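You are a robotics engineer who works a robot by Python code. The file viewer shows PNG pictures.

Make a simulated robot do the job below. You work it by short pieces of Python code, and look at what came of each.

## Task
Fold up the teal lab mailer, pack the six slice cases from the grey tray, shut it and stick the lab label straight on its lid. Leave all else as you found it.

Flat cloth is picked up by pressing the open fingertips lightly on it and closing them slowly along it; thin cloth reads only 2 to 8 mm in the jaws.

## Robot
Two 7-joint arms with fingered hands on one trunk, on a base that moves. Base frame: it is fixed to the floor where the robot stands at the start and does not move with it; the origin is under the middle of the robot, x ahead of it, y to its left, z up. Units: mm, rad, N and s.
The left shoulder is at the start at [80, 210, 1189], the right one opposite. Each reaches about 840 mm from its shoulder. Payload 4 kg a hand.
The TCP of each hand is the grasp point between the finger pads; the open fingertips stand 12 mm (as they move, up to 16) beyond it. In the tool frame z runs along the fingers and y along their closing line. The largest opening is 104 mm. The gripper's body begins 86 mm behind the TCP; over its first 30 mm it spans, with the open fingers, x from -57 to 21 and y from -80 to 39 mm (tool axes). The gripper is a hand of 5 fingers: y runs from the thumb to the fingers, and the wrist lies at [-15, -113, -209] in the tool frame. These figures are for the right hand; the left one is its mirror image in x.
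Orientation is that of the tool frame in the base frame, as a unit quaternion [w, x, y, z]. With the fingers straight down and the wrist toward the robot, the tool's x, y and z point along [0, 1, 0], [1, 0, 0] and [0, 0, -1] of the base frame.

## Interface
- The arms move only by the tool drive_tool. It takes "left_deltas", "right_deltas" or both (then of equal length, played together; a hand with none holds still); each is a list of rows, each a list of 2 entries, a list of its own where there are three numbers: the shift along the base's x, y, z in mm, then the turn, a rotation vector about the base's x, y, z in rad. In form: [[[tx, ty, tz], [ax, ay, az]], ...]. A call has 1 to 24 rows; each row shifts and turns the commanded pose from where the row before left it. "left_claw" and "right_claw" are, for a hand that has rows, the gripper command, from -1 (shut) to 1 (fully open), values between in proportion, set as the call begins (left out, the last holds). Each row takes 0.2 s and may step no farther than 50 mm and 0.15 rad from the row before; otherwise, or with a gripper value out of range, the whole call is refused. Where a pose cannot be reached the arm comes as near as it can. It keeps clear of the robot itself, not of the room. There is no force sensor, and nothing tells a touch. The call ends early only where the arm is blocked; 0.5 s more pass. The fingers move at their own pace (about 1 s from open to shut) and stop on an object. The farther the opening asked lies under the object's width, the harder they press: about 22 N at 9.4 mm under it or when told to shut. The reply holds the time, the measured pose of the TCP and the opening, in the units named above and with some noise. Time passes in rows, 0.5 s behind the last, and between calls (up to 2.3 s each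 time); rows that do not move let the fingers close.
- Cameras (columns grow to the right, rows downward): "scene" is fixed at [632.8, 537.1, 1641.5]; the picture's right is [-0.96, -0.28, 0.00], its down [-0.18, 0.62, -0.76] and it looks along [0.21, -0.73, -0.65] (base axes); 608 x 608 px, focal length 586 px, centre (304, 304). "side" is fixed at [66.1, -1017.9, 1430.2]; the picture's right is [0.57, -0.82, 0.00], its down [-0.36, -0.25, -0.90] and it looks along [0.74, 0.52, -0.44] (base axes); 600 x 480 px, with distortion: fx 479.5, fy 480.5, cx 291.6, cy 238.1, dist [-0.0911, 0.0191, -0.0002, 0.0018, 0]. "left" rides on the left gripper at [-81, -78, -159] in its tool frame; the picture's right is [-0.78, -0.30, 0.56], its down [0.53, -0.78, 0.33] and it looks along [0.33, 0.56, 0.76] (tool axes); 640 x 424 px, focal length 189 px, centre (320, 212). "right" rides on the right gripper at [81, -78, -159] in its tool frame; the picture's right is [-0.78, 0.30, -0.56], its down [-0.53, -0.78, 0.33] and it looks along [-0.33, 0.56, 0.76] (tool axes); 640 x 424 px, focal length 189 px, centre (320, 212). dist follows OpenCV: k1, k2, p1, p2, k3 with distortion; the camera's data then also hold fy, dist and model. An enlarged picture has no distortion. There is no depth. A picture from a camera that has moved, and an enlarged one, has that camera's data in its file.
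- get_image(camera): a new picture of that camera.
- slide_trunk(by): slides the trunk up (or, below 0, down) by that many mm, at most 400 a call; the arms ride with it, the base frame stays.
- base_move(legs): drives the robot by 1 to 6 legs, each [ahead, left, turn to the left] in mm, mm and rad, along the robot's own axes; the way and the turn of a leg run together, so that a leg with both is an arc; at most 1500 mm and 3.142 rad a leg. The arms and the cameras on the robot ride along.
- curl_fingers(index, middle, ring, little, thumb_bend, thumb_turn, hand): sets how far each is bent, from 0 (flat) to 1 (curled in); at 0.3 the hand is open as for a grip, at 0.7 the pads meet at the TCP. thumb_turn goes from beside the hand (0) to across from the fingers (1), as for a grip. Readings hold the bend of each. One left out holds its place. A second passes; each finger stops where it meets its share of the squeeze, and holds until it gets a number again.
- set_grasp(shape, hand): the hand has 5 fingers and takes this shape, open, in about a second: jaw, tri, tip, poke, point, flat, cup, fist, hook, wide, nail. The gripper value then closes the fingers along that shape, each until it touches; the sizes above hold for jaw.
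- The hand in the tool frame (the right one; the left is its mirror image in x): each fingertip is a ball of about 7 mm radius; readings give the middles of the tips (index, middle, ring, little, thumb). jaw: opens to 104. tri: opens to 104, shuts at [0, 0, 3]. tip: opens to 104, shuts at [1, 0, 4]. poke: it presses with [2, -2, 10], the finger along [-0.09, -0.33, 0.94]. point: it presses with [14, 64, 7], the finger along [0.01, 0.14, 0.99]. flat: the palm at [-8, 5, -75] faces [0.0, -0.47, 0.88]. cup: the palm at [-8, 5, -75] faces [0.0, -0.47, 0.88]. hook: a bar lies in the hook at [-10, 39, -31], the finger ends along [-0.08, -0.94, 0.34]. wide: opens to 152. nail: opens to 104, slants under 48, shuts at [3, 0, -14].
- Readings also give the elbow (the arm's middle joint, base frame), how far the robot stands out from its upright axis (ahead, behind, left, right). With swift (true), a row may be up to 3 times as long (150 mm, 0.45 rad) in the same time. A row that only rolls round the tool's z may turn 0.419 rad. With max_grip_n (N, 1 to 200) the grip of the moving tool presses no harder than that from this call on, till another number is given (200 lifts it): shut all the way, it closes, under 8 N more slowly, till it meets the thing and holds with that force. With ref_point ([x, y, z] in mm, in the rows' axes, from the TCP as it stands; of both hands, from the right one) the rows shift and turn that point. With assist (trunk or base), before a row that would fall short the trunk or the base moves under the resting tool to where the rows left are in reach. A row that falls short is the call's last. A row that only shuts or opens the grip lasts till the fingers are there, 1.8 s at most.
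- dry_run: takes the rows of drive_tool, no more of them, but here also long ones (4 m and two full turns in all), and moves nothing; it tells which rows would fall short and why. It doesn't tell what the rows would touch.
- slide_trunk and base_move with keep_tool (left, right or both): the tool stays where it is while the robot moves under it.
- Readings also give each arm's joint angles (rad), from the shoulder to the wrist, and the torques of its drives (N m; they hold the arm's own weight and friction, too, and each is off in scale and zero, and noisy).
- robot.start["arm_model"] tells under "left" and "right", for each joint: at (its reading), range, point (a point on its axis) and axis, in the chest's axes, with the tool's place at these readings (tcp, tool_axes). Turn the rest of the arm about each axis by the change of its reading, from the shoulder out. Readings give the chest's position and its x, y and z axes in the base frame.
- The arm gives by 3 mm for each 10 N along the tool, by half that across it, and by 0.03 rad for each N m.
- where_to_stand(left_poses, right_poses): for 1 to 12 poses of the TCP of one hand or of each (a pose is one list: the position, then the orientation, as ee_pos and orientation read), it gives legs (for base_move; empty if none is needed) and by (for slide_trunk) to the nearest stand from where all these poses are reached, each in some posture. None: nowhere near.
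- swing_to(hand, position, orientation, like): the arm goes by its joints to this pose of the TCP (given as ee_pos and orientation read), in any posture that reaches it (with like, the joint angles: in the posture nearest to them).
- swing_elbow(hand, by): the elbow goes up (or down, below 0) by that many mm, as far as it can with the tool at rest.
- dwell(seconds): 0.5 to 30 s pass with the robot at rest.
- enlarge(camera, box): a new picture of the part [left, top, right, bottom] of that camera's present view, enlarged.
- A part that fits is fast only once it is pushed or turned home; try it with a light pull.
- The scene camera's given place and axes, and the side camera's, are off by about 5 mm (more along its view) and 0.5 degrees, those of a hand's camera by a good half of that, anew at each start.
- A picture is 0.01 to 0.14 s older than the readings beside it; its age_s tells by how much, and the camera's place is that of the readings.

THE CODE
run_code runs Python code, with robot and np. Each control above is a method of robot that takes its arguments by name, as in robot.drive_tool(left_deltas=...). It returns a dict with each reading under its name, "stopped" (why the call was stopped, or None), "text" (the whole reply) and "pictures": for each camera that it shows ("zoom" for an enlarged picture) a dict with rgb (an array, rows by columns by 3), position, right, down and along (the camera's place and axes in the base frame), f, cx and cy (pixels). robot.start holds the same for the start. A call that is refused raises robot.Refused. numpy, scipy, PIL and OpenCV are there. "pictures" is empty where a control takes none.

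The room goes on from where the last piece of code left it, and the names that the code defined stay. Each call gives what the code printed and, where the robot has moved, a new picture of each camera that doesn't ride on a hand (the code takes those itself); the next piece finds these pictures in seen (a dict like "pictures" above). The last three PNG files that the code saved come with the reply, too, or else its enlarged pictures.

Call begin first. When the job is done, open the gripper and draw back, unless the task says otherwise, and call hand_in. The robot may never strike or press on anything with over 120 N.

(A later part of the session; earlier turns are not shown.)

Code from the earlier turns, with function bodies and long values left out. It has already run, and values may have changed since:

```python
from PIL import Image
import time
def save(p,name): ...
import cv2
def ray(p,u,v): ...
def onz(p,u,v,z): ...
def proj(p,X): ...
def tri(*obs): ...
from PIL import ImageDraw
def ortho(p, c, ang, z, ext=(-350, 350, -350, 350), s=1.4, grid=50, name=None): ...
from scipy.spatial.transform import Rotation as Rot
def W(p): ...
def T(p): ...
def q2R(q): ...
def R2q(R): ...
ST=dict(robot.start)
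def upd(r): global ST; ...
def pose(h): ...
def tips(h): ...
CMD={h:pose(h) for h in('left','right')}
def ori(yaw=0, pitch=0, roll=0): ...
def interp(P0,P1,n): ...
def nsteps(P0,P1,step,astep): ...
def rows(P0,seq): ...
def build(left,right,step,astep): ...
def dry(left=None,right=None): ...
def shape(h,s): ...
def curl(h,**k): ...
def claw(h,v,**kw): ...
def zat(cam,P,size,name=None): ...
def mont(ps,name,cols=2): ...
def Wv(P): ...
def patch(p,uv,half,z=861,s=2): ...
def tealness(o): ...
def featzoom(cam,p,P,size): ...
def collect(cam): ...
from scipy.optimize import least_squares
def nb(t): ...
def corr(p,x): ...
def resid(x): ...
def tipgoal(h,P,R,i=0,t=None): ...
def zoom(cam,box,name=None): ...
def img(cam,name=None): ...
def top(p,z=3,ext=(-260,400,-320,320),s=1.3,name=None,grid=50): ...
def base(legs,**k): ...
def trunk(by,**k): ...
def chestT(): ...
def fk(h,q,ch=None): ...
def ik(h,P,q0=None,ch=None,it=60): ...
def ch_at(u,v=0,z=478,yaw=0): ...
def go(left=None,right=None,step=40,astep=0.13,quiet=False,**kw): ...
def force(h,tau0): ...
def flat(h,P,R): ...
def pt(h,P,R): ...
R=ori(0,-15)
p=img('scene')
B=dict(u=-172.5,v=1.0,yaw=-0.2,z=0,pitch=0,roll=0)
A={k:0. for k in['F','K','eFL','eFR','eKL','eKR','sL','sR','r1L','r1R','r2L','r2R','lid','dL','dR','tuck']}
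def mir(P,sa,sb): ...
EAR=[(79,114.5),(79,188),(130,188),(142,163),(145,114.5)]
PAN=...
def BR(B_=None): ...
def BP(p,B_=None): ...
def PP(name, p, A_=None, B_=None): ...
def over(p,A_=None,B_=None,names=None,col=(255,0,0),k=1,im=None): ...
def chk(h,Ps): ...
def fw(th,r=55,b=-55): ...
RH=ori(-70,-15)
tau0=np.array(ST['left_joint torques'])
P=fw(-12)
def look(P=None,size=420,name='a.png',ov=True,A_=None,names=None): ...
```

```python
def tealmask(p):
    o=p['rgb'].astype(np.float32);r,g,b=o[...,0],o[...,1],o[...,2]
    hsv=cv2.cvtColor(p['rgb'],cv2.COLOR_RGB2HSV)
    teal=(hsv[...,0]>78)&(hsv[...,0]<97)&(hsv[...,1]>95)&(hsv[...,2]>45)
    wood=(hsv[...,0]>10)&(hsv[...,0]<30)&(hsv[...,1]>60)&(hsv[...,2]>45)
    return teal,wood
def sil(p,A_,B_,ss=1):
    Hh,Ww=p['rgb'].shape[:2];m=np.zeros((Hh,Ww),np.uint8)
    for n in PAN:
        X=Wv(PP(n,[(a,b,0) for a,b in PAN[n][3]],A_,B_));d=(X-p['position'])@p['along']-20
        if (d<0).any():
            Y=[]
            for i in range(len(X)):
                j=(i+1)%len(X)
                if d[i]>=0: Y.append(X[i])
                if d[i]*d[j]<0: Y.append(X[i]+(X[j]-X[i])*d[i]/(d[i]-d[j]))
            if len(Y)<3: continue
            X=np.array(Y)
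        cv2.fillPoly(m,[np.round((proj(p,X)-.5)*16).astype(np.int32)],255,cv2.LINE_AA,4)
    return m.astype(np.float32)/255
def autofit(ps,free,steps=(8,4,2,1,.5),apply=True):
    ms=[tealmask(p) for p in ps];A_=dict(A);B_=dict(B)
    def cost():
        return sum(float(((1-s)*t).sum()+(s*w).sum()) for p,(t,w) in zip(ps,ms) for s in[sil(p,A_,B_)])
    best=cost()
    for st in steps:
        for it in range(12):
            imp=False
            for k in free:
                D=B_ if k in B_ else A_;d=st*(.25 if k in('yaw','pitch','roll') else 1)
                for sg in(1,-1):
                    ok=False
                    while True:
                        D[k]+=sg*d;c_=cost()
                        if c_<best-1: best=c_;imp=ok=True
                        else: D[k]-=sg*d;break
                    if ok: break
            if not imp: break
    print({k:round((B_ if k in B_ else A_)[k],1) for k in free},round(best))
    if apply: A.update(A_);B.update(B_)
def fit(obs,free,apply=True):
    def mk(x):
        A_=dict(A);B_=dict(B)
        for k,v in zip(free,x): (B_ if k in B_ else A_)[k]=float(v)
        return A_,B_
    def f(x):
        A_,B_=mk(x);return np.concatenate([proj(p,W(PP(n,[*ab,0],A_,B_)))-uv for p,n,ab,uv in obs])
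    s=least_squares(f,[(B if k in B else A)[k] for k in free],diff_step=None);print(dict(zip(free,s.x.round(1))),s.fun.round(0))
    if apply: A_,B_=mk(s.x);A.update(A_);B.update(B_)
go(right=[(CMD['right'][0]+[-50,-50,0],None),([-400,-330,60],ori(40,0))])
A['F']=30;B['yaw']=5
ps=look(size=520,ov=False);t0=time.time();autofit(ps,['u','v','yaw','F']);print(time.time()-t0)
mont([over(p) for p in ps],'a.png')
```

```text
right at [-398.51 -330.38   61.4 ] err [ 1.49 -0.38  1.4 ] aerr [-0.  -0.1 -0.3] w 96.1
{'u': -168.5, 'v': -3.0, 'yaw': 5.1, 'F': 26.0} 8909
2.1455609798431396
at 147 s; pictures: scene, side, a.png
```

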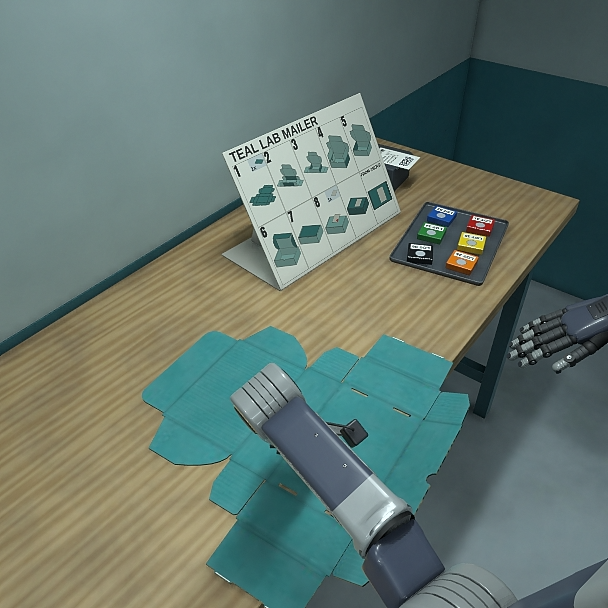

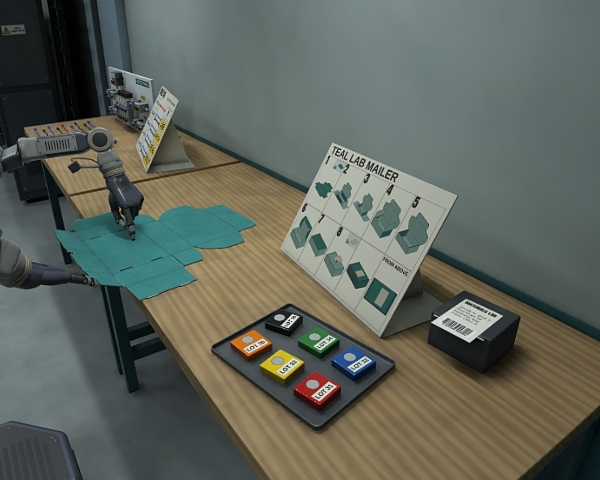

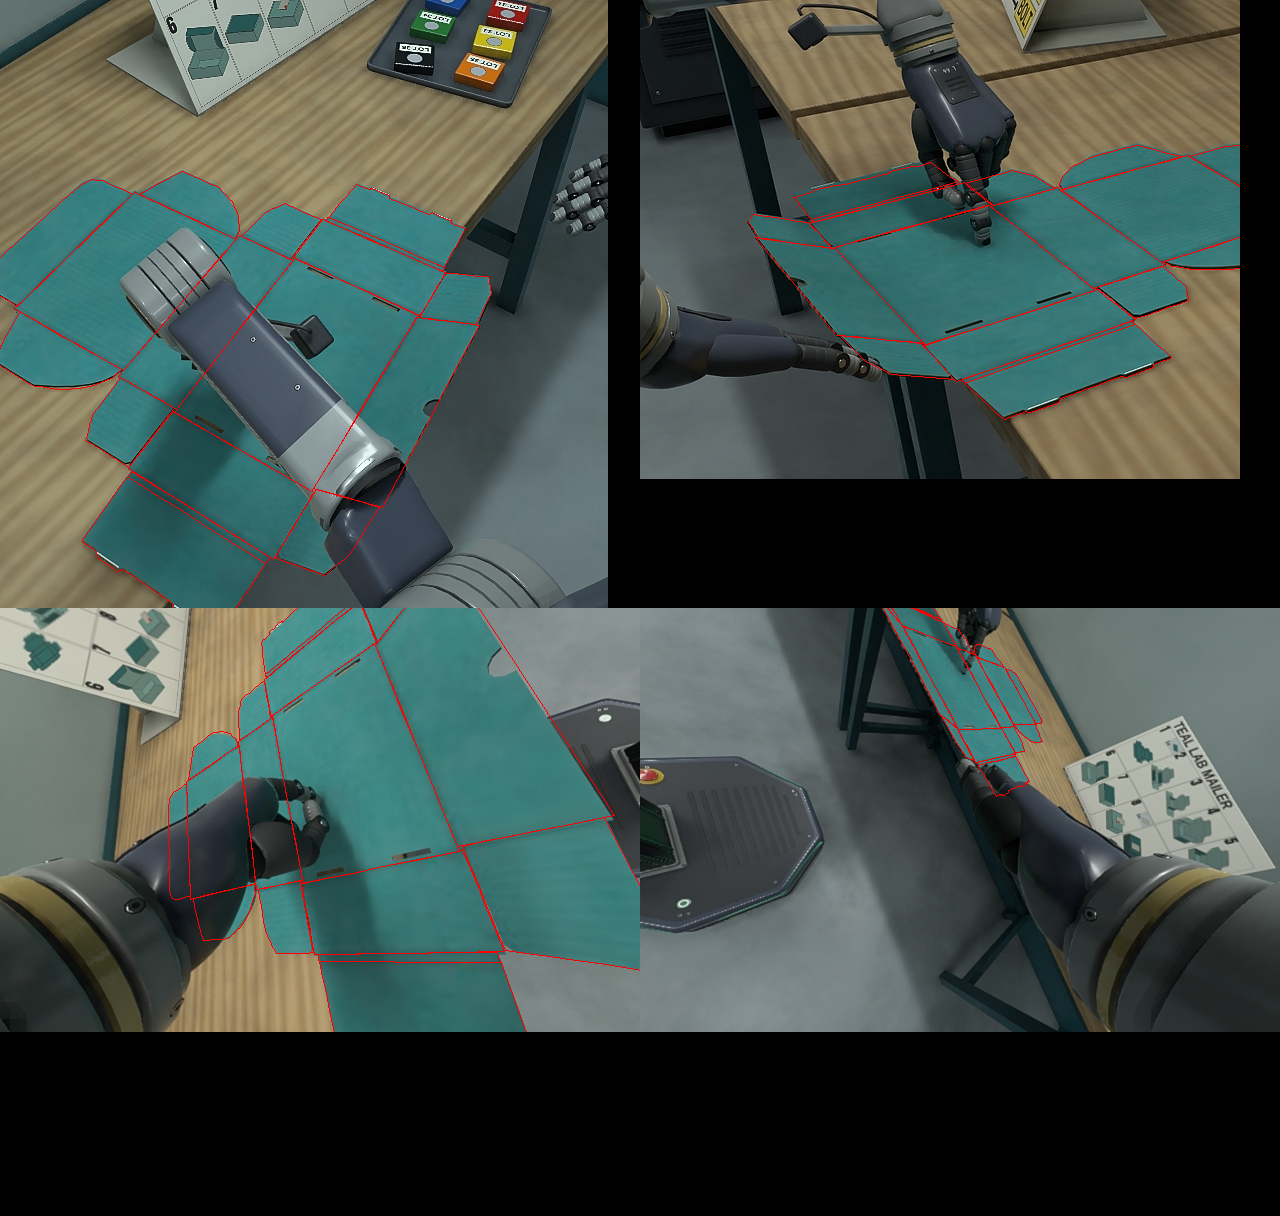

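```python
MCP=np.array([[8,15,-71],[-10,20,-69],[-28,14,-72],[-44,2,-75.]])
FL=np.array([[45,27,21],[48,29,22],[46,28,21],[40,24,20.]])
def chain(m,t,L,k=.8):
    d=t-m;D=np.linalg.norm(d[1:]);best=None
    for b in np.linspace(0,1.9,39):
        e=np.array([L[0]+L[1]*np.cos(b)+L[2]*np.cos(b+k*b),L[1]*np.sin(b)+L[2]*np.sin(b+k*b)])
        c_=abs(np.linalg.norm(e)-D)
        if best is None or c_<best[0]: best=(c_,b,e)
    _,b,e=best;a0=np.arctan2(d[2],d[1])-np.arctan2(e[1],e[0]);out=[m];tot=L.sum()
    for l,a in zip(L[:2],(a0,a0+b)): out.append(out[-1]+[d[0]*l/tot,l*np.cos(a),l*np.sin(a)])
    return out+[t]
def hmodel(h,ft=None):
    ft=np.array(ST[h+'_fingertips'] if ft is None else ft,float).copy();s=1 if h=='right' else -1;ft[:,0]*=s;S=[];N=[]
    def cap(a,b,r0,r1,n,name):
        for f in np.linspace(0,1,n): S.append([*(np.array(a)*(1-f)+np.array(b)*f),r0*(1-f)+r1*f]);N.append(name)
    for i,nm in enumerate(['ix','mi','ri','li']):
        j=chain(MCP[i],ft[i],FL[i]);cap(j[0],j[1],10,8.5,6,nm+'1');cap(j[1],j[2],8.5,8,4,nm+'2');cap(j[2],j[3],8,7,4,nm+'3');N[-1]=nm+'T'
        cap(MCP[i]+[0,-8,-7],[-12+(MCP[i][0]+18)*.5,-48,-112],14,20,6,'palm')
    tb=np.array([8,-42,-100.]);d=ft[4]-tb;D=np.linalg.norm(d);sag=np.sqrt(max(0,108**2-D*D))*.4
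    o=np.array([.2,-.6,.77]) if ft[4][1]>-10 else np.array([0,-1,.3]);o-=d*(o@d)/D/D;o/=np.linalg.norm(o)
    j1=tb+d*.42+o*sag;j2=tb+d*.78+o*sag*.85
    cap(tb,j1,16,12,5,'th1');cap(j1,j2,11,9.5,4,'th2');cap(j2,ft[4],9,7.5,4,'th3');N[-1]='thT'
    cap([-15,-60,-138],[-15,-113,-209],38,52,5,'wrist');cap([89,-92,-178],[88,-88,-172],30,30,1,'cam');cap([30,-100,-190],[70,-95,-182],14,14,3,'cam')
    S=np.array(S);S[:,0]*=s;return S,N
def hworld(h,P,hm=None):
    S,N=hm or hmodel(h);return P[0]+P[1].apply(S[:,:3]),S[:,3],N
from matplotlib.path import Path as MPath
def pdist(n,X,A_=None,B_=None):
    poly=np.array(PAN[n][3],float);o,ea,eb=PP(n,[[0,0,0],[1,0,0],[0,1,0]],A_,B_);ea=ea-o;eb=eb-o;nn=np.cross(ea,eb)
    Y=X-o;ab=np.c_[Y@ea,Y@eb];hh=Y@nn;a=poly;b=np.roll(poly,-1,0);e=b-a
    t=np.clip(((ab[:,None]-a)*e).sum(-1)/(e*e).sum(-1),0,1);dd=np.linalg.norm(ab[:,None]-a-t[...,None]*e,axis=-1).min(1)
    dd[MPath(poly).contains_points(ab)]=0;return np.hypot(dd,hh)-1.5
def clear(h,P,A_=None,B_=None,other=None,hm=None,hm2=None,lim=8):
    X,r,N=hworld(h,P,hm);out=[]
    for n in PAN:
        d=pdist(n,X,A_,B_)-r;i=d.argmin()
        if d[i]<lim: out.append(f'{n}:{N[i]} {d[i]:.0f}')
    du=np.maximum(0,-213-X[:,0]);dz=np.maximum(0,X[:,2])+np.maximum(0,-45-X[:,2]);d=np.hypot(du,dz)-r;i=d.argmin()
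    if d[i]<lim: out.append(f'TABLE:{N[i]} {d[i]:.0f}')
    o='left' if h=='right' else 'right';X2,r2,N2=hworld(o,other or CMD[o],hm2)
    D=np.linalg.norm(X[:,None]-X2,axis=-1)-r[:,None]-r2;i,j=np.unravel_index(D.argmin(),D.shape)
    if D[i,j]<lim+25: out.append(f'HAND:{N[i]}-{N2[j]} {D[i,j]:.0f}')
    return ', '.join(out)
def drawhand(p,h,im=None):
    im=im or Image.fromarray(p['rgb']);d=ImageDraw.Draw(im);X,r,N=hworld(h,pose(h));Xw=Wv(X);uv=proj(p,Xw);rr=r*p['f']/((Xw-p['position'])@p['along'])
    for (u,v),q in zip(uv,rr):
        if q>0: d.ellipse([u-q,v-q,u+q,v+q],outline=(255,255,0))
    return im
ps=[drawhand(zat('side',pose('left')[0]+[0,0,90],330),'left'),drawhand(zat('side',pose('right')[0]+[0,0,60],330),'right'),drawhand(zat('scene',pose('left')[0]+[0,0,90],330),'left'),drawhand(zat('right',pose('left')[0]+[0,0,40],200),'left')]
mont(ps,'a.png')
```

```text
Traceback (most recent call last):
  File "code31", line 27, in <module>
    from matplotlib.path import Path as MPath
ModuleNotFoundError: No module named 'matplotlib'
at 147 s; pictures: none, as the robot has not moved
```

```python
def pdist(n,X,A_=None,B_=None):
    poly=np.array(PAN[n][3],float);o,ea,eb=PP(n,[[0,0,0],[1,0,0],[0,1,0]],A_,B_);ea=ea-o;eb=eb-o;nn=np.cross(ea,eb)
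    Y=X-o;ab=np.c_[Y@ea,Y@eb];hh=Y@nn;a=poly;b=np.roll(poly,-1,0);e=b-a
    t=np.clip(((ab[:,None]-a)*e).sum(-1)/(e*e).sum(-1),0,1);dd=np.linalg.norm(ab[:,None]-a-t[...,None]*e,axis=-1).min(1)
    y=ab[:,1:2];cr=((a[:,1]>y)!=(b[:,1]>y))&(ab[:,0:1]<a[:,0]+(y-a[:,1])*e[:,0]/np.where(e[:,1]==0,1e-9,e[:,1]))
    dd[cr.sum(1)%2==1]=0;return np.hypot(dd,hh)-1.5
def clear(h,P,A_=None,B_=None,other=None,hm=None,hm2=None,lim=8):
    X,r,N=hworld(h,P,hm);out=[]
    for n in PAN:
        d=pdist(n,X,A_,B_)-r;i=d.argmin()
        if d[i]<lim: out.append(f'{n}:{N[i]} {d[i]:.0f}')
    du=np.maximum(0,-213-X[:,0]);dz=np.maximum(0,X[:,2])+np.maximum(0,-45-X[:,2]);d=np.hypot(du,dz)-r;i=d.argmin()
    if d[i]<lim: out.append(f'TABLE:{N[i]} {d[i]:.0f}')
    o='left' if h=='right' else 'right';X2,r2,N2=hworld(o,other or CMD[o],hm2)
    D=np.linalg.norm(X[:,None]-X2,axis=-1)-r[:,None]-r2;i,j=np.unravel_index(D.argmin(),D.shape)
    if D[i,j]<lim+25: out.append(f'HAND:{N[i]}-{N2[j]} {D[i,j]:.0f}')
    return ', '.join(out)
def drawhand(p,h,im=None):
    im=im or Image.fromarray(p['rgb']);d=ImageDraw.Draw(im);X,r,N=hworld(h,pose(h));Xw=Wv(X);uv=proj(p,Xw);rr=r*p['f']/((Xw-p['position'])@p['along'])
    for (u,v),q in zip(uv,rr):
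        if q>0: d.ellipse([u-q,v-q,u+q,v+q],outline=(255,255,0))
    return im
ps=[drawhand(zat('side',pose('left')[0]+[0,0,90],330),'left'),drawhand(zat('side',pose('right')[0]+[0,0,60],330),'right'),drawhand(zat('scene',pose('left')[0]+[0,0,90],330),'left'),drawhand(zat('right',pose('left')[0]+[0,0,40],200),'left')]
mont(ps,'a.png')
```

```text
at 147 s; pictures: a.png
```

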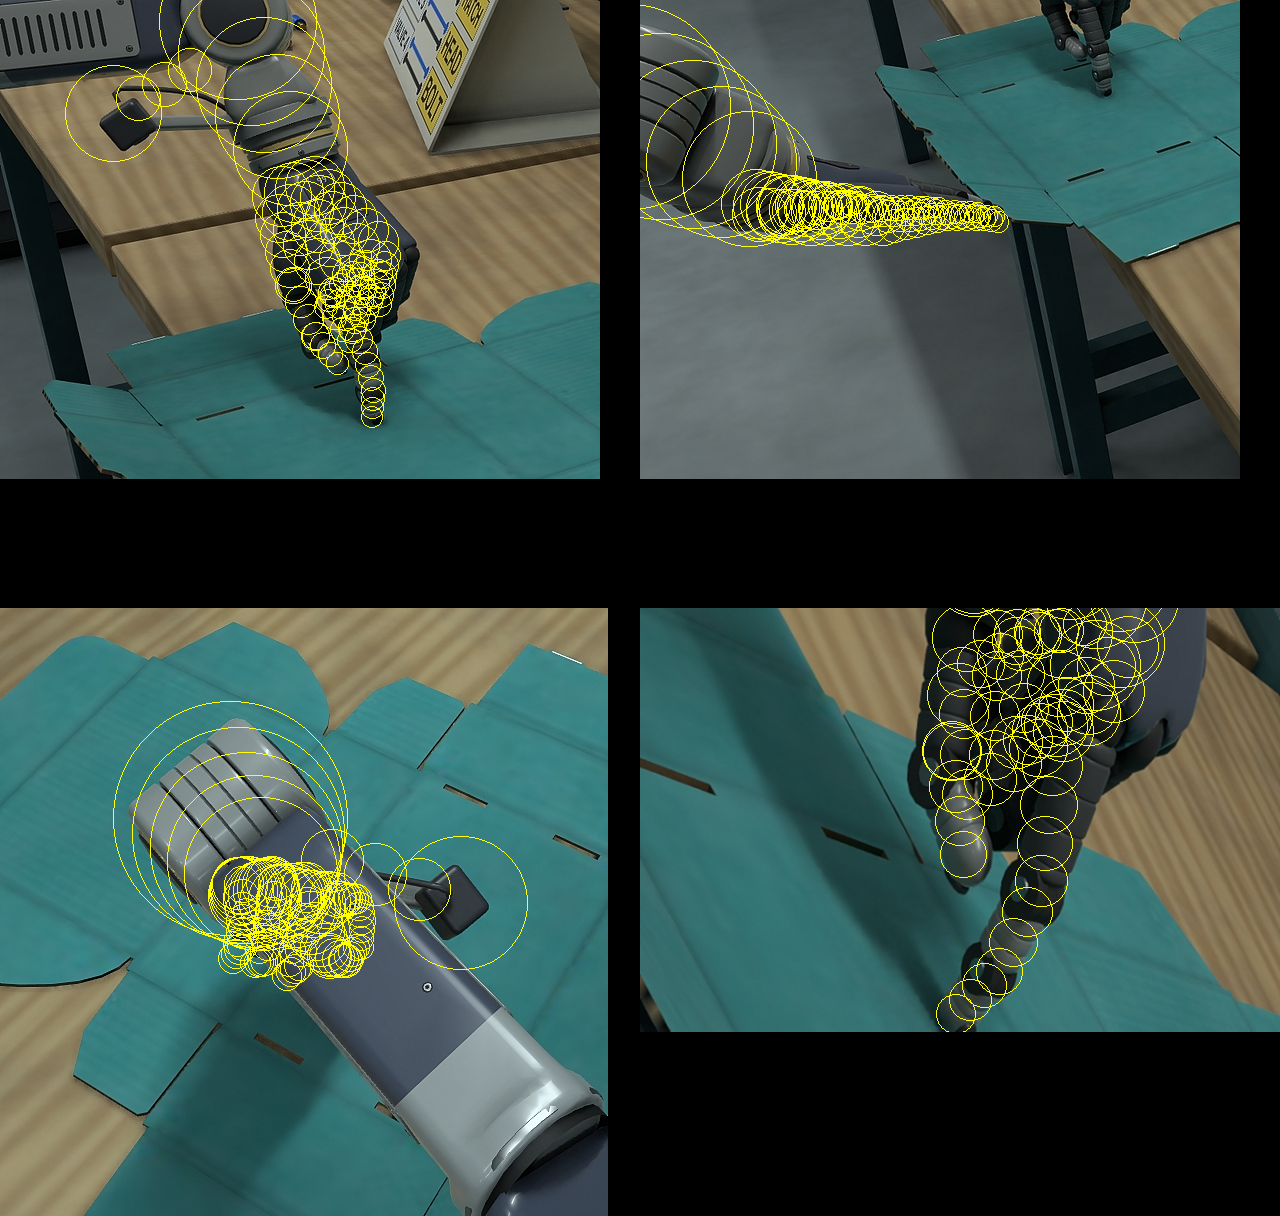

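```python
go(right=([-380,-380,120],ori(0,0,-27)))
def toolview(p,h,x0,ext=(-130,130,-200,30),s=2.6):
    P=pose(h);yy=ext[0]+(np.arange(int((ext[1]-ext[0])*s))+.5)/s;zz=ext[2]+(np.arange(int((ext[3]-ext[2])*s))+.5)/s
    Z,Y=np.meshgrid(zz,yy,indexing='ij');X=P[0]+P[1].apply(np.stack([np.full(Y.size,x0),Y.ravel(),Z.ravel()],-1))
    m=proj(p,Wv(X)).reshape(*Y.shape,2).astype(np.float32);o=cv2.remap(p['rgb'],m[...,0]-.5,m[...,1]-.5,cv2.INTER_CUBIC)
    o=(255*(o/255)**.6).astype(np.uint8);im=Image.fromarray(o);d=ImageDraw.Draw(im,'RGBA')
    for y in range(-120,131,20): d.line([((y-ext[0])*s,0),((y-ext[0])*s,im.height)],fill=(255,255,0,70));d.text(((y-ext[0])*s+1,0),str(y),fill=(255,0,0))
    for z in range(-200,31,20): d.line([(0,(z-ext[2])*s),(im.width,(z-ext[2])*s)],fill=(255,255,0,70));d.text((0,(z-ext[2])*s),str(z),fill=(255,0,0))
    for t in ST[h+'_fingertips']: d.ellipse([(t[1]-ext[0]-1)*s,(t[2]-ext[2]-1)*s,(t[1]-ext[0]+1)*s,(t[2]-ext[2]+1)*s],fill=(255,0,0))
    return im
ims=[];FT={}
for s_,cl in(('flat',None),('jaw',1),('jaw',-1),('point',None)):
    shape('right',s_)
    if cl is not None: claw('right',cl)
    upd(robot.dwell(seconds=1.5));FT[(s_,cl)]=np.array(ST['right_fingertips']);print(s_,cl,ST['right_fingertips'],ST['right_bend'])
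    P=pose('right');ims.append(toolview(zat('side',P[0]+P[1].apply([0,0,-85]),260),'right',-15))
mont(ims,'a.png')
```

```text
right at [-380.57 -380.48  121.3 ] err [-0.57 -0.48  1.3 ] aerr [-0.1  0.2 -0.3] w 96.1
flat None [[11.6, 96.0, -25.0], [-10.8, 106.6, -18.5], [-33.2, 97.4, -24.3], [-55.5, 75.8, -36.1], [39.7, 55.9, -47.1]] [0.01, 0.0, 0.0, 0.0, 0.7, 0.0]
jaw 1 [[6.2, 57.8, 2.7], [-10.8, 58.9, 4.2], [-27.0, 58.6, 0.2], [-43.0, 57.1, -18.9], [0.6, -59.8, 0.5]] [0.3, 0.3, 0.3, 0.3, 0.35, 0.97]
jaw -1 [[7.8, 1.8, 3.4], [-11.1, 2.1, 3.3], [-27.3, 3.8, 1.3], [-43.1, 5.6, -11.9], [-0.9, 2.1, 0.0]] [0.71, 0.71, 0.71, 0.71, 0.74, 1.0]
point None [[14.2, 61.8, 0.0], [-9.6, -8.1, -57.0], [-25.4, -10.1, -62.5], [-37.6, -9.9, -66.9], [17.5, 30.8, -27.4]] [0.29, 1.0, 1.0, 1.0, 1.0, 0.87]
at 164 s; pictures: scene, side, a.png
```

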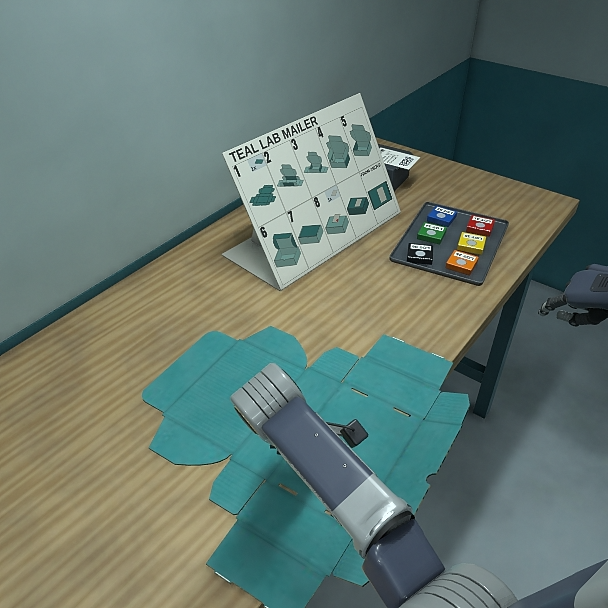

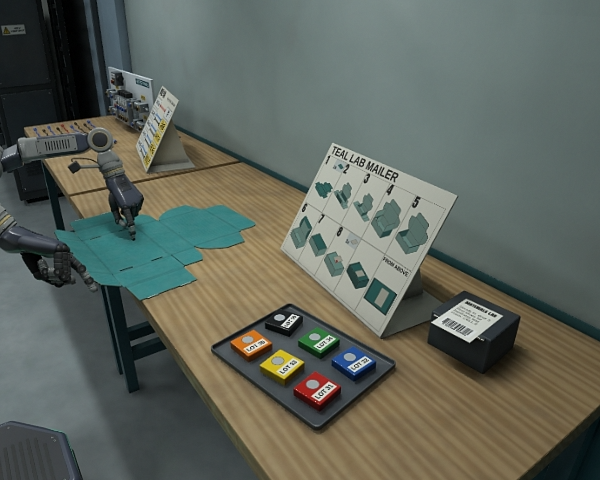

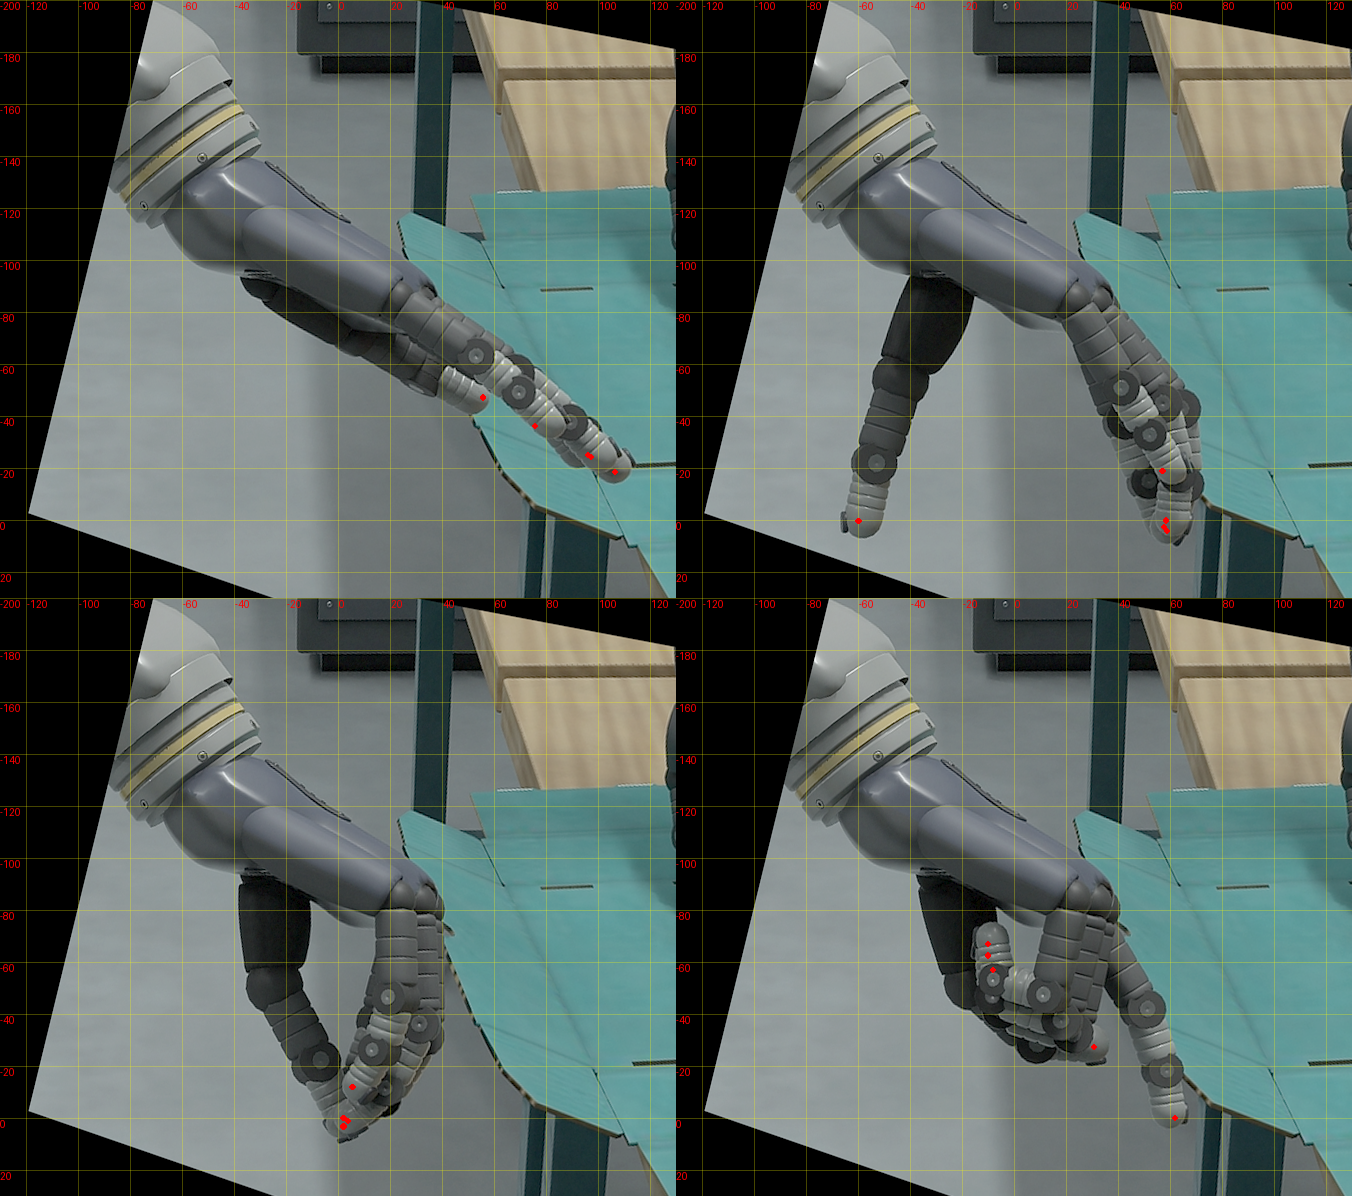

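```python
MCP=np.array([[8,26,-80],[-10,31,-84],[-28,25,-85],[-44,14,-87.]])
FL=np.array([[46,25,19],[48,27,20],[46,26,19],[39,21,18.]])
def hmodel(h,ft=None):
    # ft: tips of the right hand's layout if given
    s=1 if h=='right' else -1
    if ft is None: ft=np.array(ST[h+'_fingertips'],float)*[s,1,1]
    ft=np.array(ft,float);S=[];N=[]
    def cap(a,b,r0,r1,n,name):
        for f in np.linspace(0,1,n): S.append([*(np.array(a)*(1-f)+np.array(b)*f),r0*(1-f)+r1*f]);N.append(name)
    for i,nm in enumerate(['ix','mi','ri','li']):
        j=chain(MCP[i],ft[i],FL[i]);cap(j[0],j[1],9,8,6,nm+'1');cap(j[1],j[2],8,8,4,nm+'2');cap(j[2],j[3],7.5,7,4,nm+'3');N[-1]=nm+'T'
        cap(MCP[i]+[0,-10,-5],[-14+(MCP[i][0]+18)*.5,-46,-115],13,21,6,'palm')
    tb=np.array([6,-22,-90.]);d=ft[4]-tb;D=np.linalg.norm(d);sag=np.sqrt(max(0,98**2-D*D))*.45
    o=np.array([0,-.8,.6]) if ft[4][1]>10 else np.array([0,-1,.1]);o-=d*(o@d)/D/D;o/=np.linalg.norm(o)
    j1=tb+d*.42+o*sag;j2=tb+d*.77+o*sag*.75
    cap(tb,j1,14,11,5,'th1');cap(j1,j2,9.5,8.5,4,'th2');cap(j2,ft[4],8,7.5,4,'th3');N[-1]='thT'
    cap([-15,-62,-141],[-15,-113,-209],35,50,5,'wrist');cap([87,-87,-171],[87,-87,-171],22,22,1,'cam');cap([25,-80,-165],[70,-85,-172],10,10,4,'cam')
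    S=np.array(S);S[:,0]*=s;return S,N
# left inner wall: right finger holds the outer side wall, left index lifts
IXF=FT[('point',None)].copy();IXF[0]=[12,96,-25]
TI={'right':np.array([12,96,-25.]),'left':np.array([-12,96,-25.])}
def ix(h,P,R): return tipgoal(h,P,R,t=TI[h])
HR=pt('right',BP([-5,168,10]),ori(45,-12));hmP=hmodel('right',FT[('point',None)])
def lw(t,a=-52): return ix('left',PP('r2L',[a,250,-8.5],{'r1L':t/2,'r2L':t/2}),ori(-12,30))
chk('right',[HR]);chk('left',[lw(t) for t in(-15,20,60,90)])
print('R',clear('right',HR,other=lw(0),hm=hmP,hm2=hmodel('left',IXF)))
for t in(-15,0,20,40,60,80,90): print(t,lw(t)[0]+lw(t)[1].apply(TI['left']),clear('left',lw(t),{'r1L':max(t,0)/2,'r2L':max(t,0)/2},other=HR,hm=hmodel('left',IXF),hm2=hmP))
```

```text
right [(0, 0)] [-0.29  0.6  -0.64  1.1   0.32 -1.17  0.07]
left [(0, 0), (0, 0), (0, 0), (0, 0)] [ 0.65 -0.48 -0.03  1.62  1.41 -0.75 -1.78]
R sL:ixT 0, TABLE:ixT 3
-15 [-242.26  237.28  -21.54] r2L:ix2 6
0 [-242.62  241.36   -7.  ] r2L:ix2 -8
20 [-242.58  240.91   13.11] r2L:ix2 -5
40 [-241.95  233.82   31.92] r2L:ix2 -2
60 [-240.79  220.93   47.27] r2L:ixT 0
80 [-239.25  203.73   57.38] r2L:ixT 0
90 [-238.39  194.14   60.1 ] r2L:ixT -0
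at 164 s; pictures: none, as the robot has not moved
```

```python
def lw(t,a=-52): return ix('left',PP('r2L',[a,250,-8.5],{'r1L':t/2,'r2L':t/2}),ori(-12,40-max(0,t)*.2))
go(left=[(CMD['left'][0]+[0,0,100],None),([-330,300,120],ori(-20,10))]);curl('left',index=0.0)
P=lw(-18)
go(left=[(P[0]+[-70,20,120],P[1]),(P[0]+[-70,20,0],P[1])])
RH=ori(45,-12)
go(right=[([-300,-150,170],ori(30,-5)),pt('right',BP([-5,168,110]),RH),pt('right',BP([-5,168,20]),RH)]);tau0=np.array(ST['right_joint torques'])
go(right=pt('right',BP([-5,168,1]),RH),step=6);print(force('right',tau0),ST['left_fingertips'][0])
go(left=P,step=20)
go(left=[lw(t) for t in range(-10,41,10)],step=10)
ps=look(BP([0,150,20]),size=330,A_={'r1L':20,'r2L':20})
```

```text
left at [-329.04  299.5   121.3 ] err [ 0.96 -0.5   1.3 ] aerr [0.2 0.  0.1] w 0.0
left at [-363.55  278.34 -103.1 ] err [ 2.32 -1.38  2.05] aerr [-0.1 -0.3  0.1] w 50.5
right at [-224.94  111.09   34.7 ] err [-2.09  1.38  1.39] aerr [-0.1 -0.1  0.1] w 0.0
right at [-221.59  111.31   20.6 ] err [1.26 1.59 6.29] aerr [ 0.8 -1.   0.2] w 95.9
[-2.2   0.8   9.36] [-10.0, 96.2, -24.2]
left at [-295.17  257.56 -104.3 ] err [ 0.7  -2.16  0.85] aerr [-0.1  0.   0. ] w 50.5
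left at [-306.57  259.93  -38.9 ] err [-0.44  0.19  1.25] aerr [-0.2  0.2  0.2] w 47.8
at 181 s; pictures: scene, side, a.png
```

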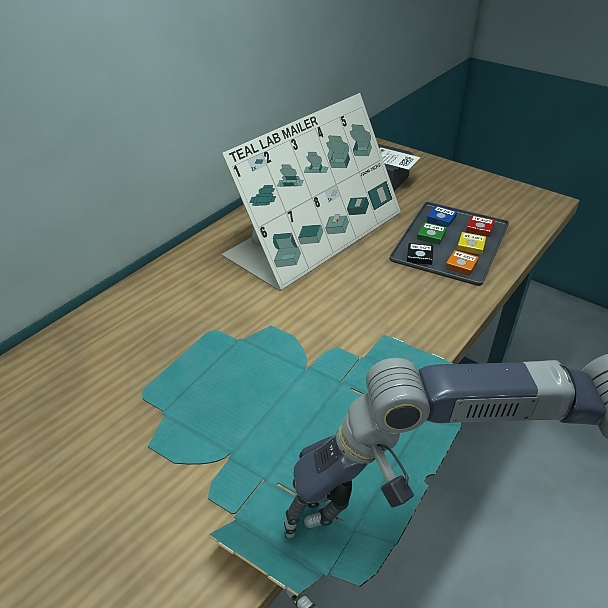

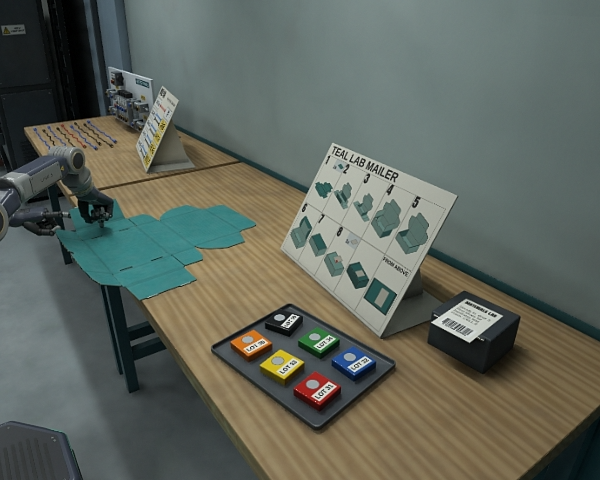

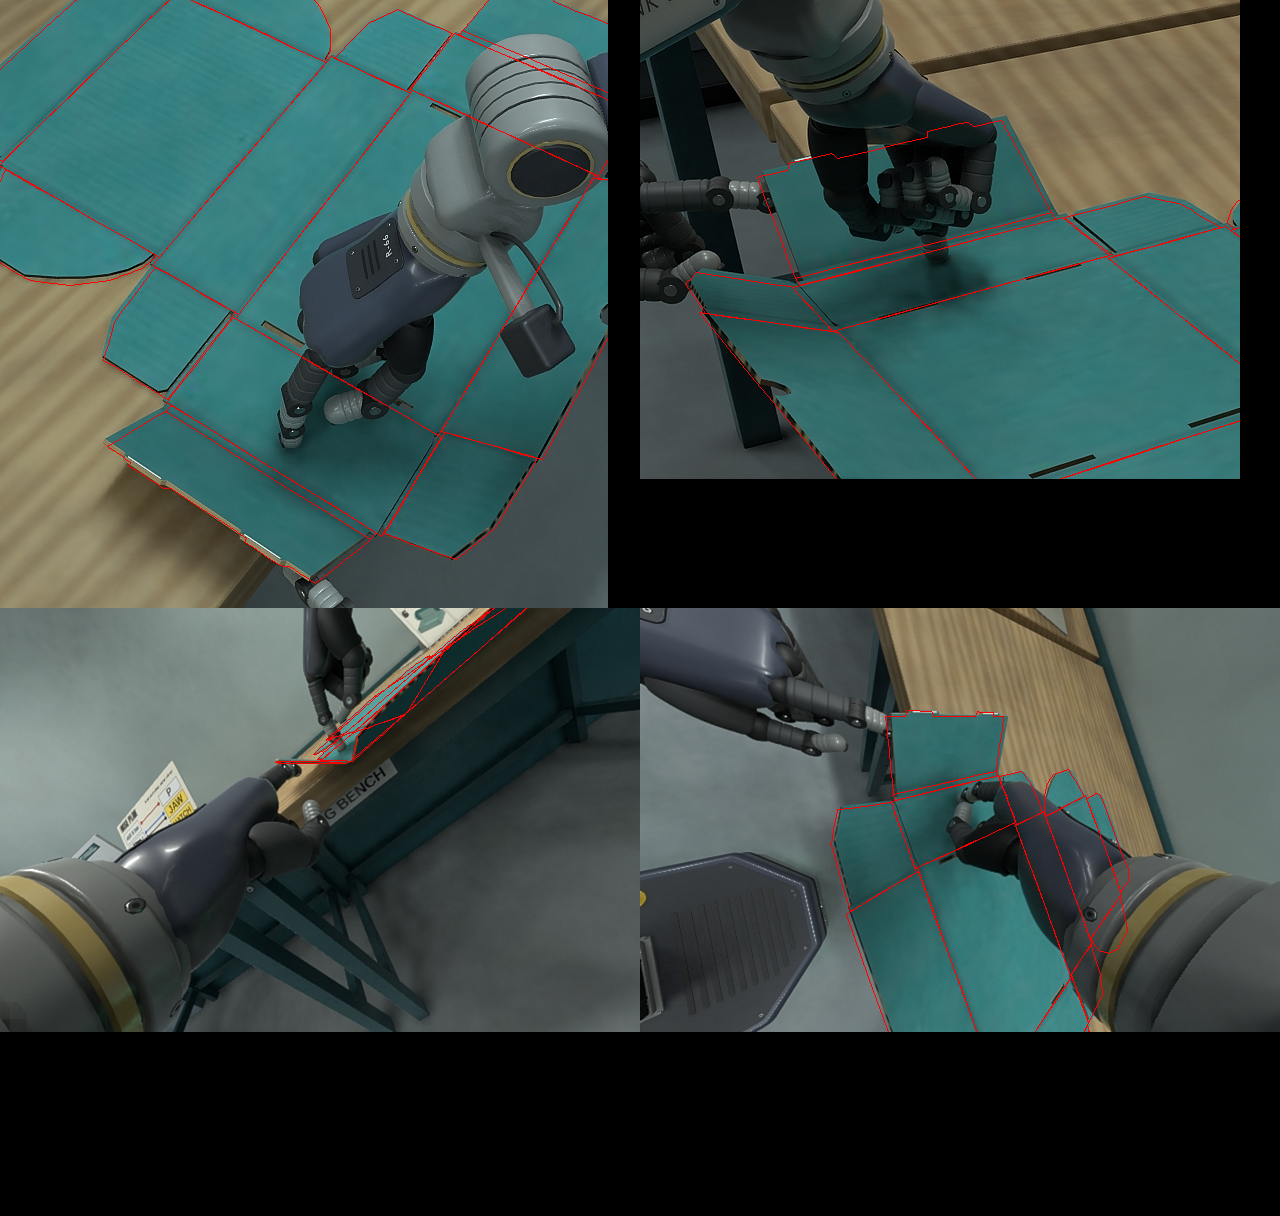

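```python
def lw(t,a=-45): return ix('left',PP('r2L',[a,250,-8.5],{'r1L':t/2,'r2L':t/2}),ori(-12-(max(t,40)-40)*.5,40-max(0,t)*.2))
for t in(50,60,80): print(t,clear('left',lw(t),{'r1L':t/2,'r2L':t/2}))
go(left=[lw(t) for t in range(45,81,7)],step=10)
ps=look(BP([0,150,20]),size=330,A_={'r1L':40,'r2L':40})
go(left=[lw(t) for t in range(70,19,-10)],step=10)
go(left=(CMD['left'][0]+[-50,50,20],None))
A['r1L']=A['r2L']=15
ps=look(BP([0,150,20]),size=330,ov=False,name='b.png');autofit(ps,['u','v','yaw','r1L','r2L','sL']);mont([over(p) for p in ps],'b.png')
```

```text
50 r2L:ixT 0
60 r2L:ixT -0
80 r2L:ixT -1
left at [-292.24  254.39   -2.9 ] err [-0.57 -1.23  1.6 ] aerr [-0.3 -0.   0.3] w 47.0
left at [-293.85  266.41  -61.9 ] err [0.86 0.05 1.64] aerr [ 0.1 -0.2  0.1] w 51.9
left at [-344.26  314.87  -41.2 ] err [ 0.45 -1.49  2.34] aerr [-0.1  0.  -0. ] w 49.9
{'u': -163.0, 'v': -4.0, 'yaw': 6.5, 'r1L': 27.0, 'r2L': 13.0, 'sL': 0.0} 9457
at 187 s; pictures: scene, side, a.png, b.png
```

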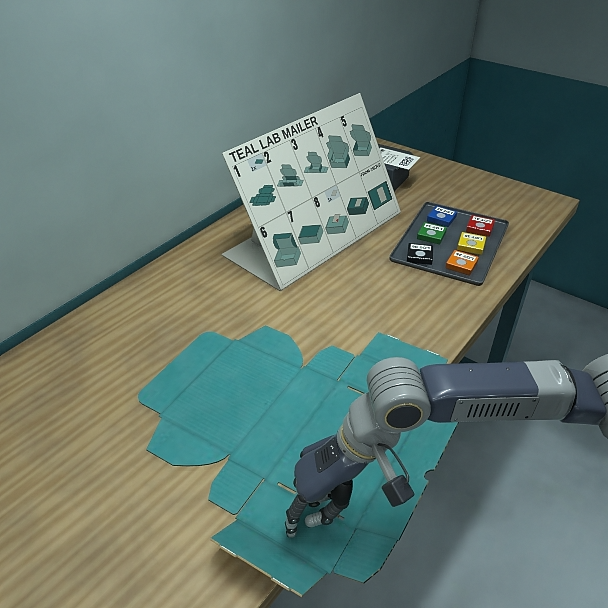

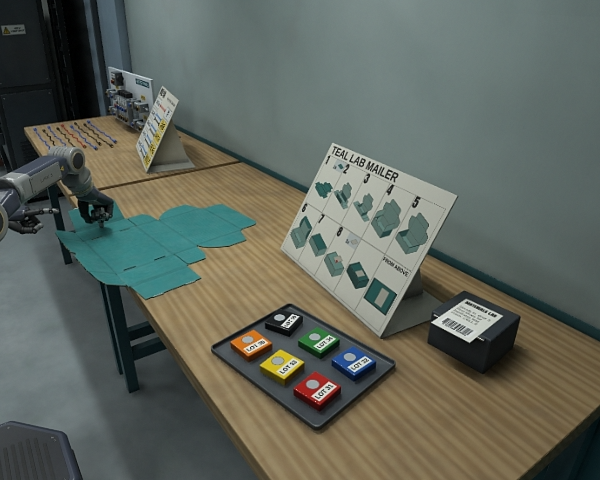

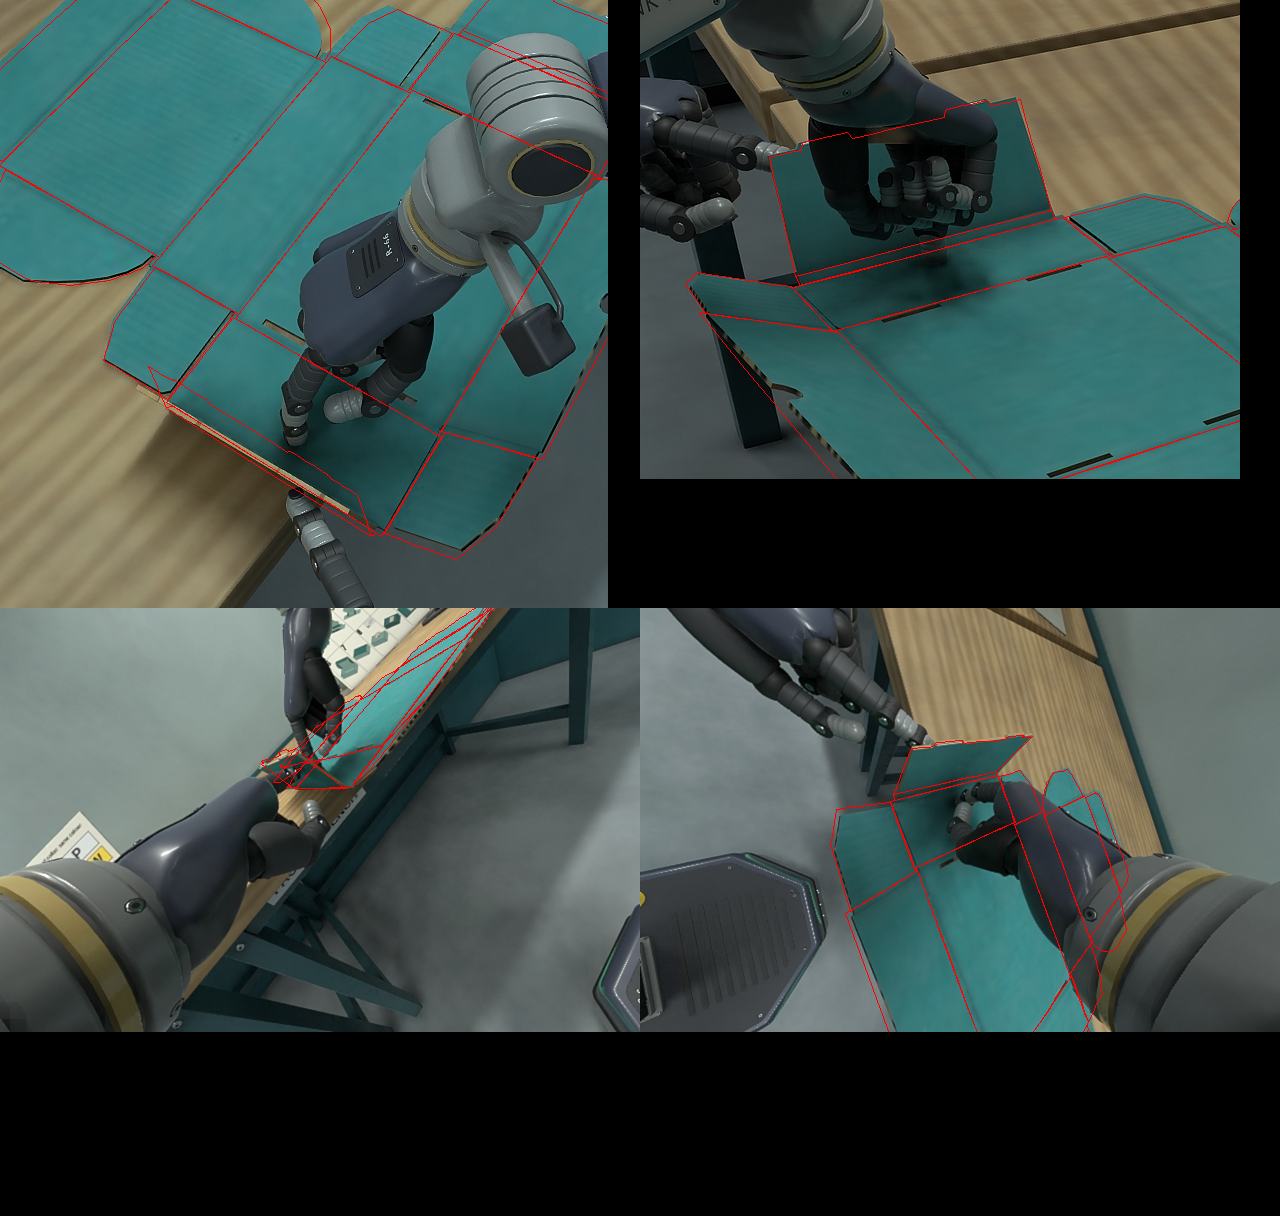

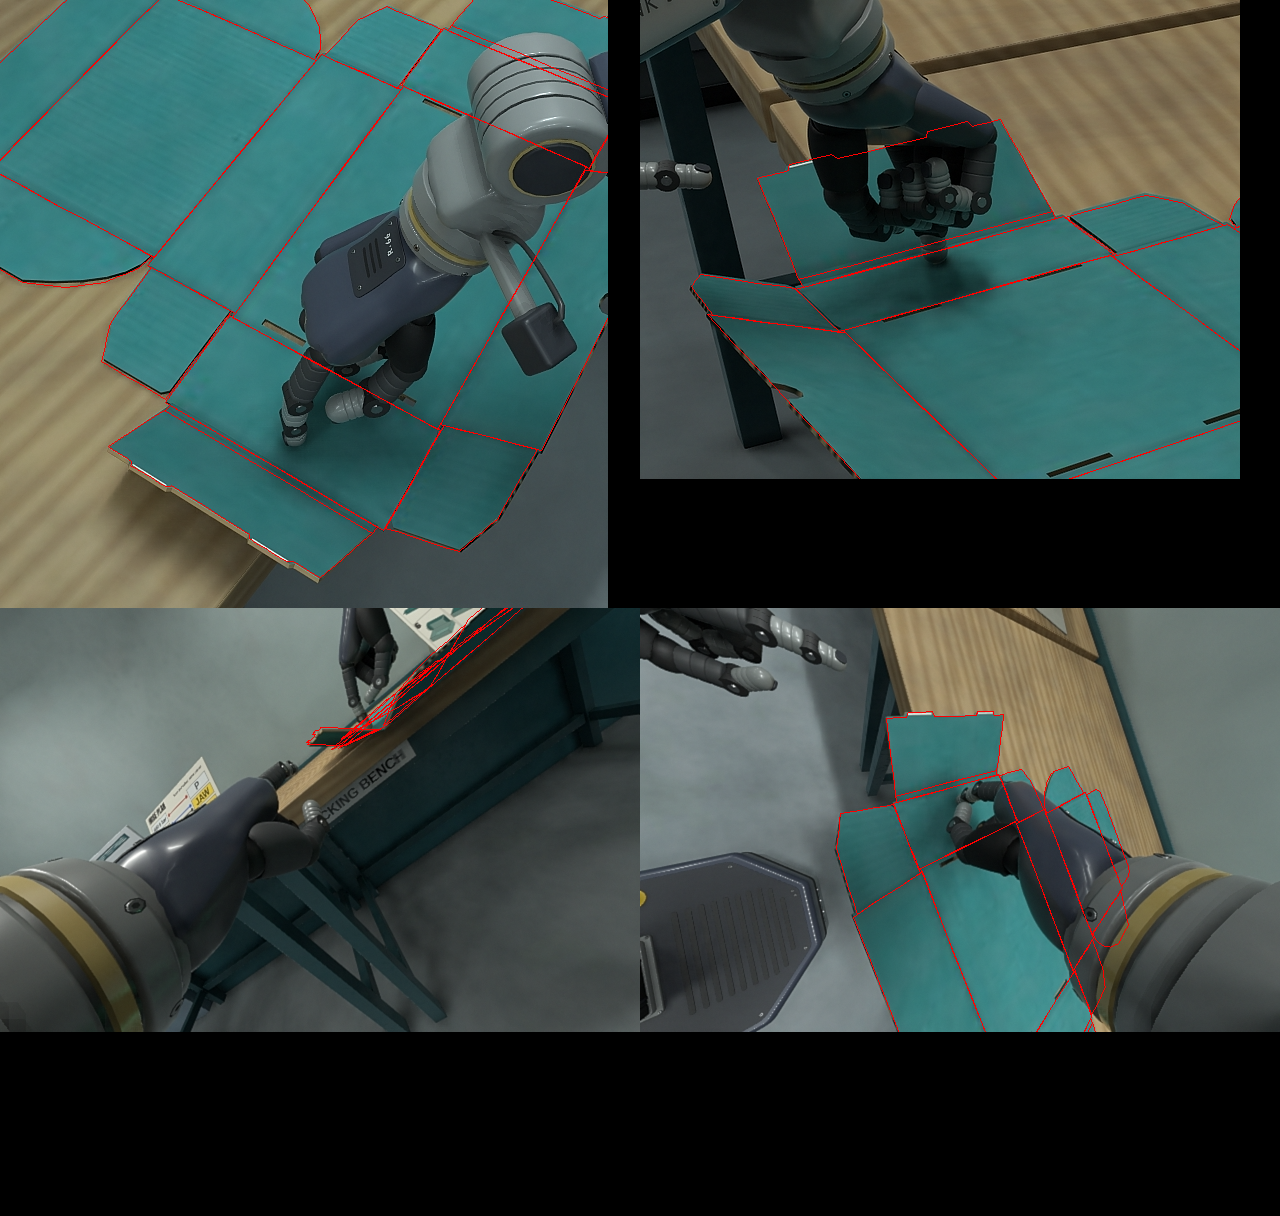

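```python
shape('left','point')
go(right=[(CMD['right'][0]+[0,0,90],None),pt('right',BP([60,-150,110]),ori(15,-15))])
R=ori(0,-15)
go(right=[pt('right',BP([86,-228,60]),R),pt('right',BP([86,-228,14]),R)])
go(left=[([-330,300,150],ori(-10,0)),pt('left',BP([0,150,120]),R)])
print(clear('left',pt('left',BP([0,150,10]),R)))
go(left=[pt('left',BP([0,150,20]),R)]);go(left=pt('left',BP([0,150,6]),R),right=pt('right',BP([86,-228,5.5]),R),step=6)
go(right=(CMD['right'][0]+[-56,-3,0],None),step=8)
B['yaw']=0;B['u']=-180
ps=look(size=520,ov=False);autofit(ps,['u','v','yaw']);mont([over(p) for p in ps],'a.png')
```

```text
right at [-143.58 -175.48  125.5 ] err [-1.08  0.29 -1.06] aerr [-0.1 -0.2  0.1] w 0.3
right at [-114.79 -235.45   31.1 ] err [-1.22 -0.65  0.54] aerr [-0.1 -0.1  0.1] w 0.3
left at [-241.22  157.44  137.8 ] err [ 0.58 -1.6   1.24] aerr [0.1 0.1 0. ] w 0.0
sL:ixT 1, TABLE:ixT 4
left at [-242.5   160.48   36.3 ] err [-0.7   1.45 -0.26] aerr [0. 0. 0.] w 0.0
left at [-242.43  157.51   25.6 ] err [-0.63 -1.53  3.04] aerr [-0.  -0.2  0. ] w 0.0
right at [-113.79 -233.03   22.5 ] err [-0.22  1.77  0.44] aerr [-0.1 -0.1  0.1] w 0.3
right at [-170.26 -236.59   24.2 ] err [-0.69  1.21  2.14] aerr [-0.2 -0.2 -0.1] w 95.8
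{'u': -180.0, 'v': -3.0, 'yaw': 0.0} 10995
at 201 s; pictures: scene, side, a.png
```

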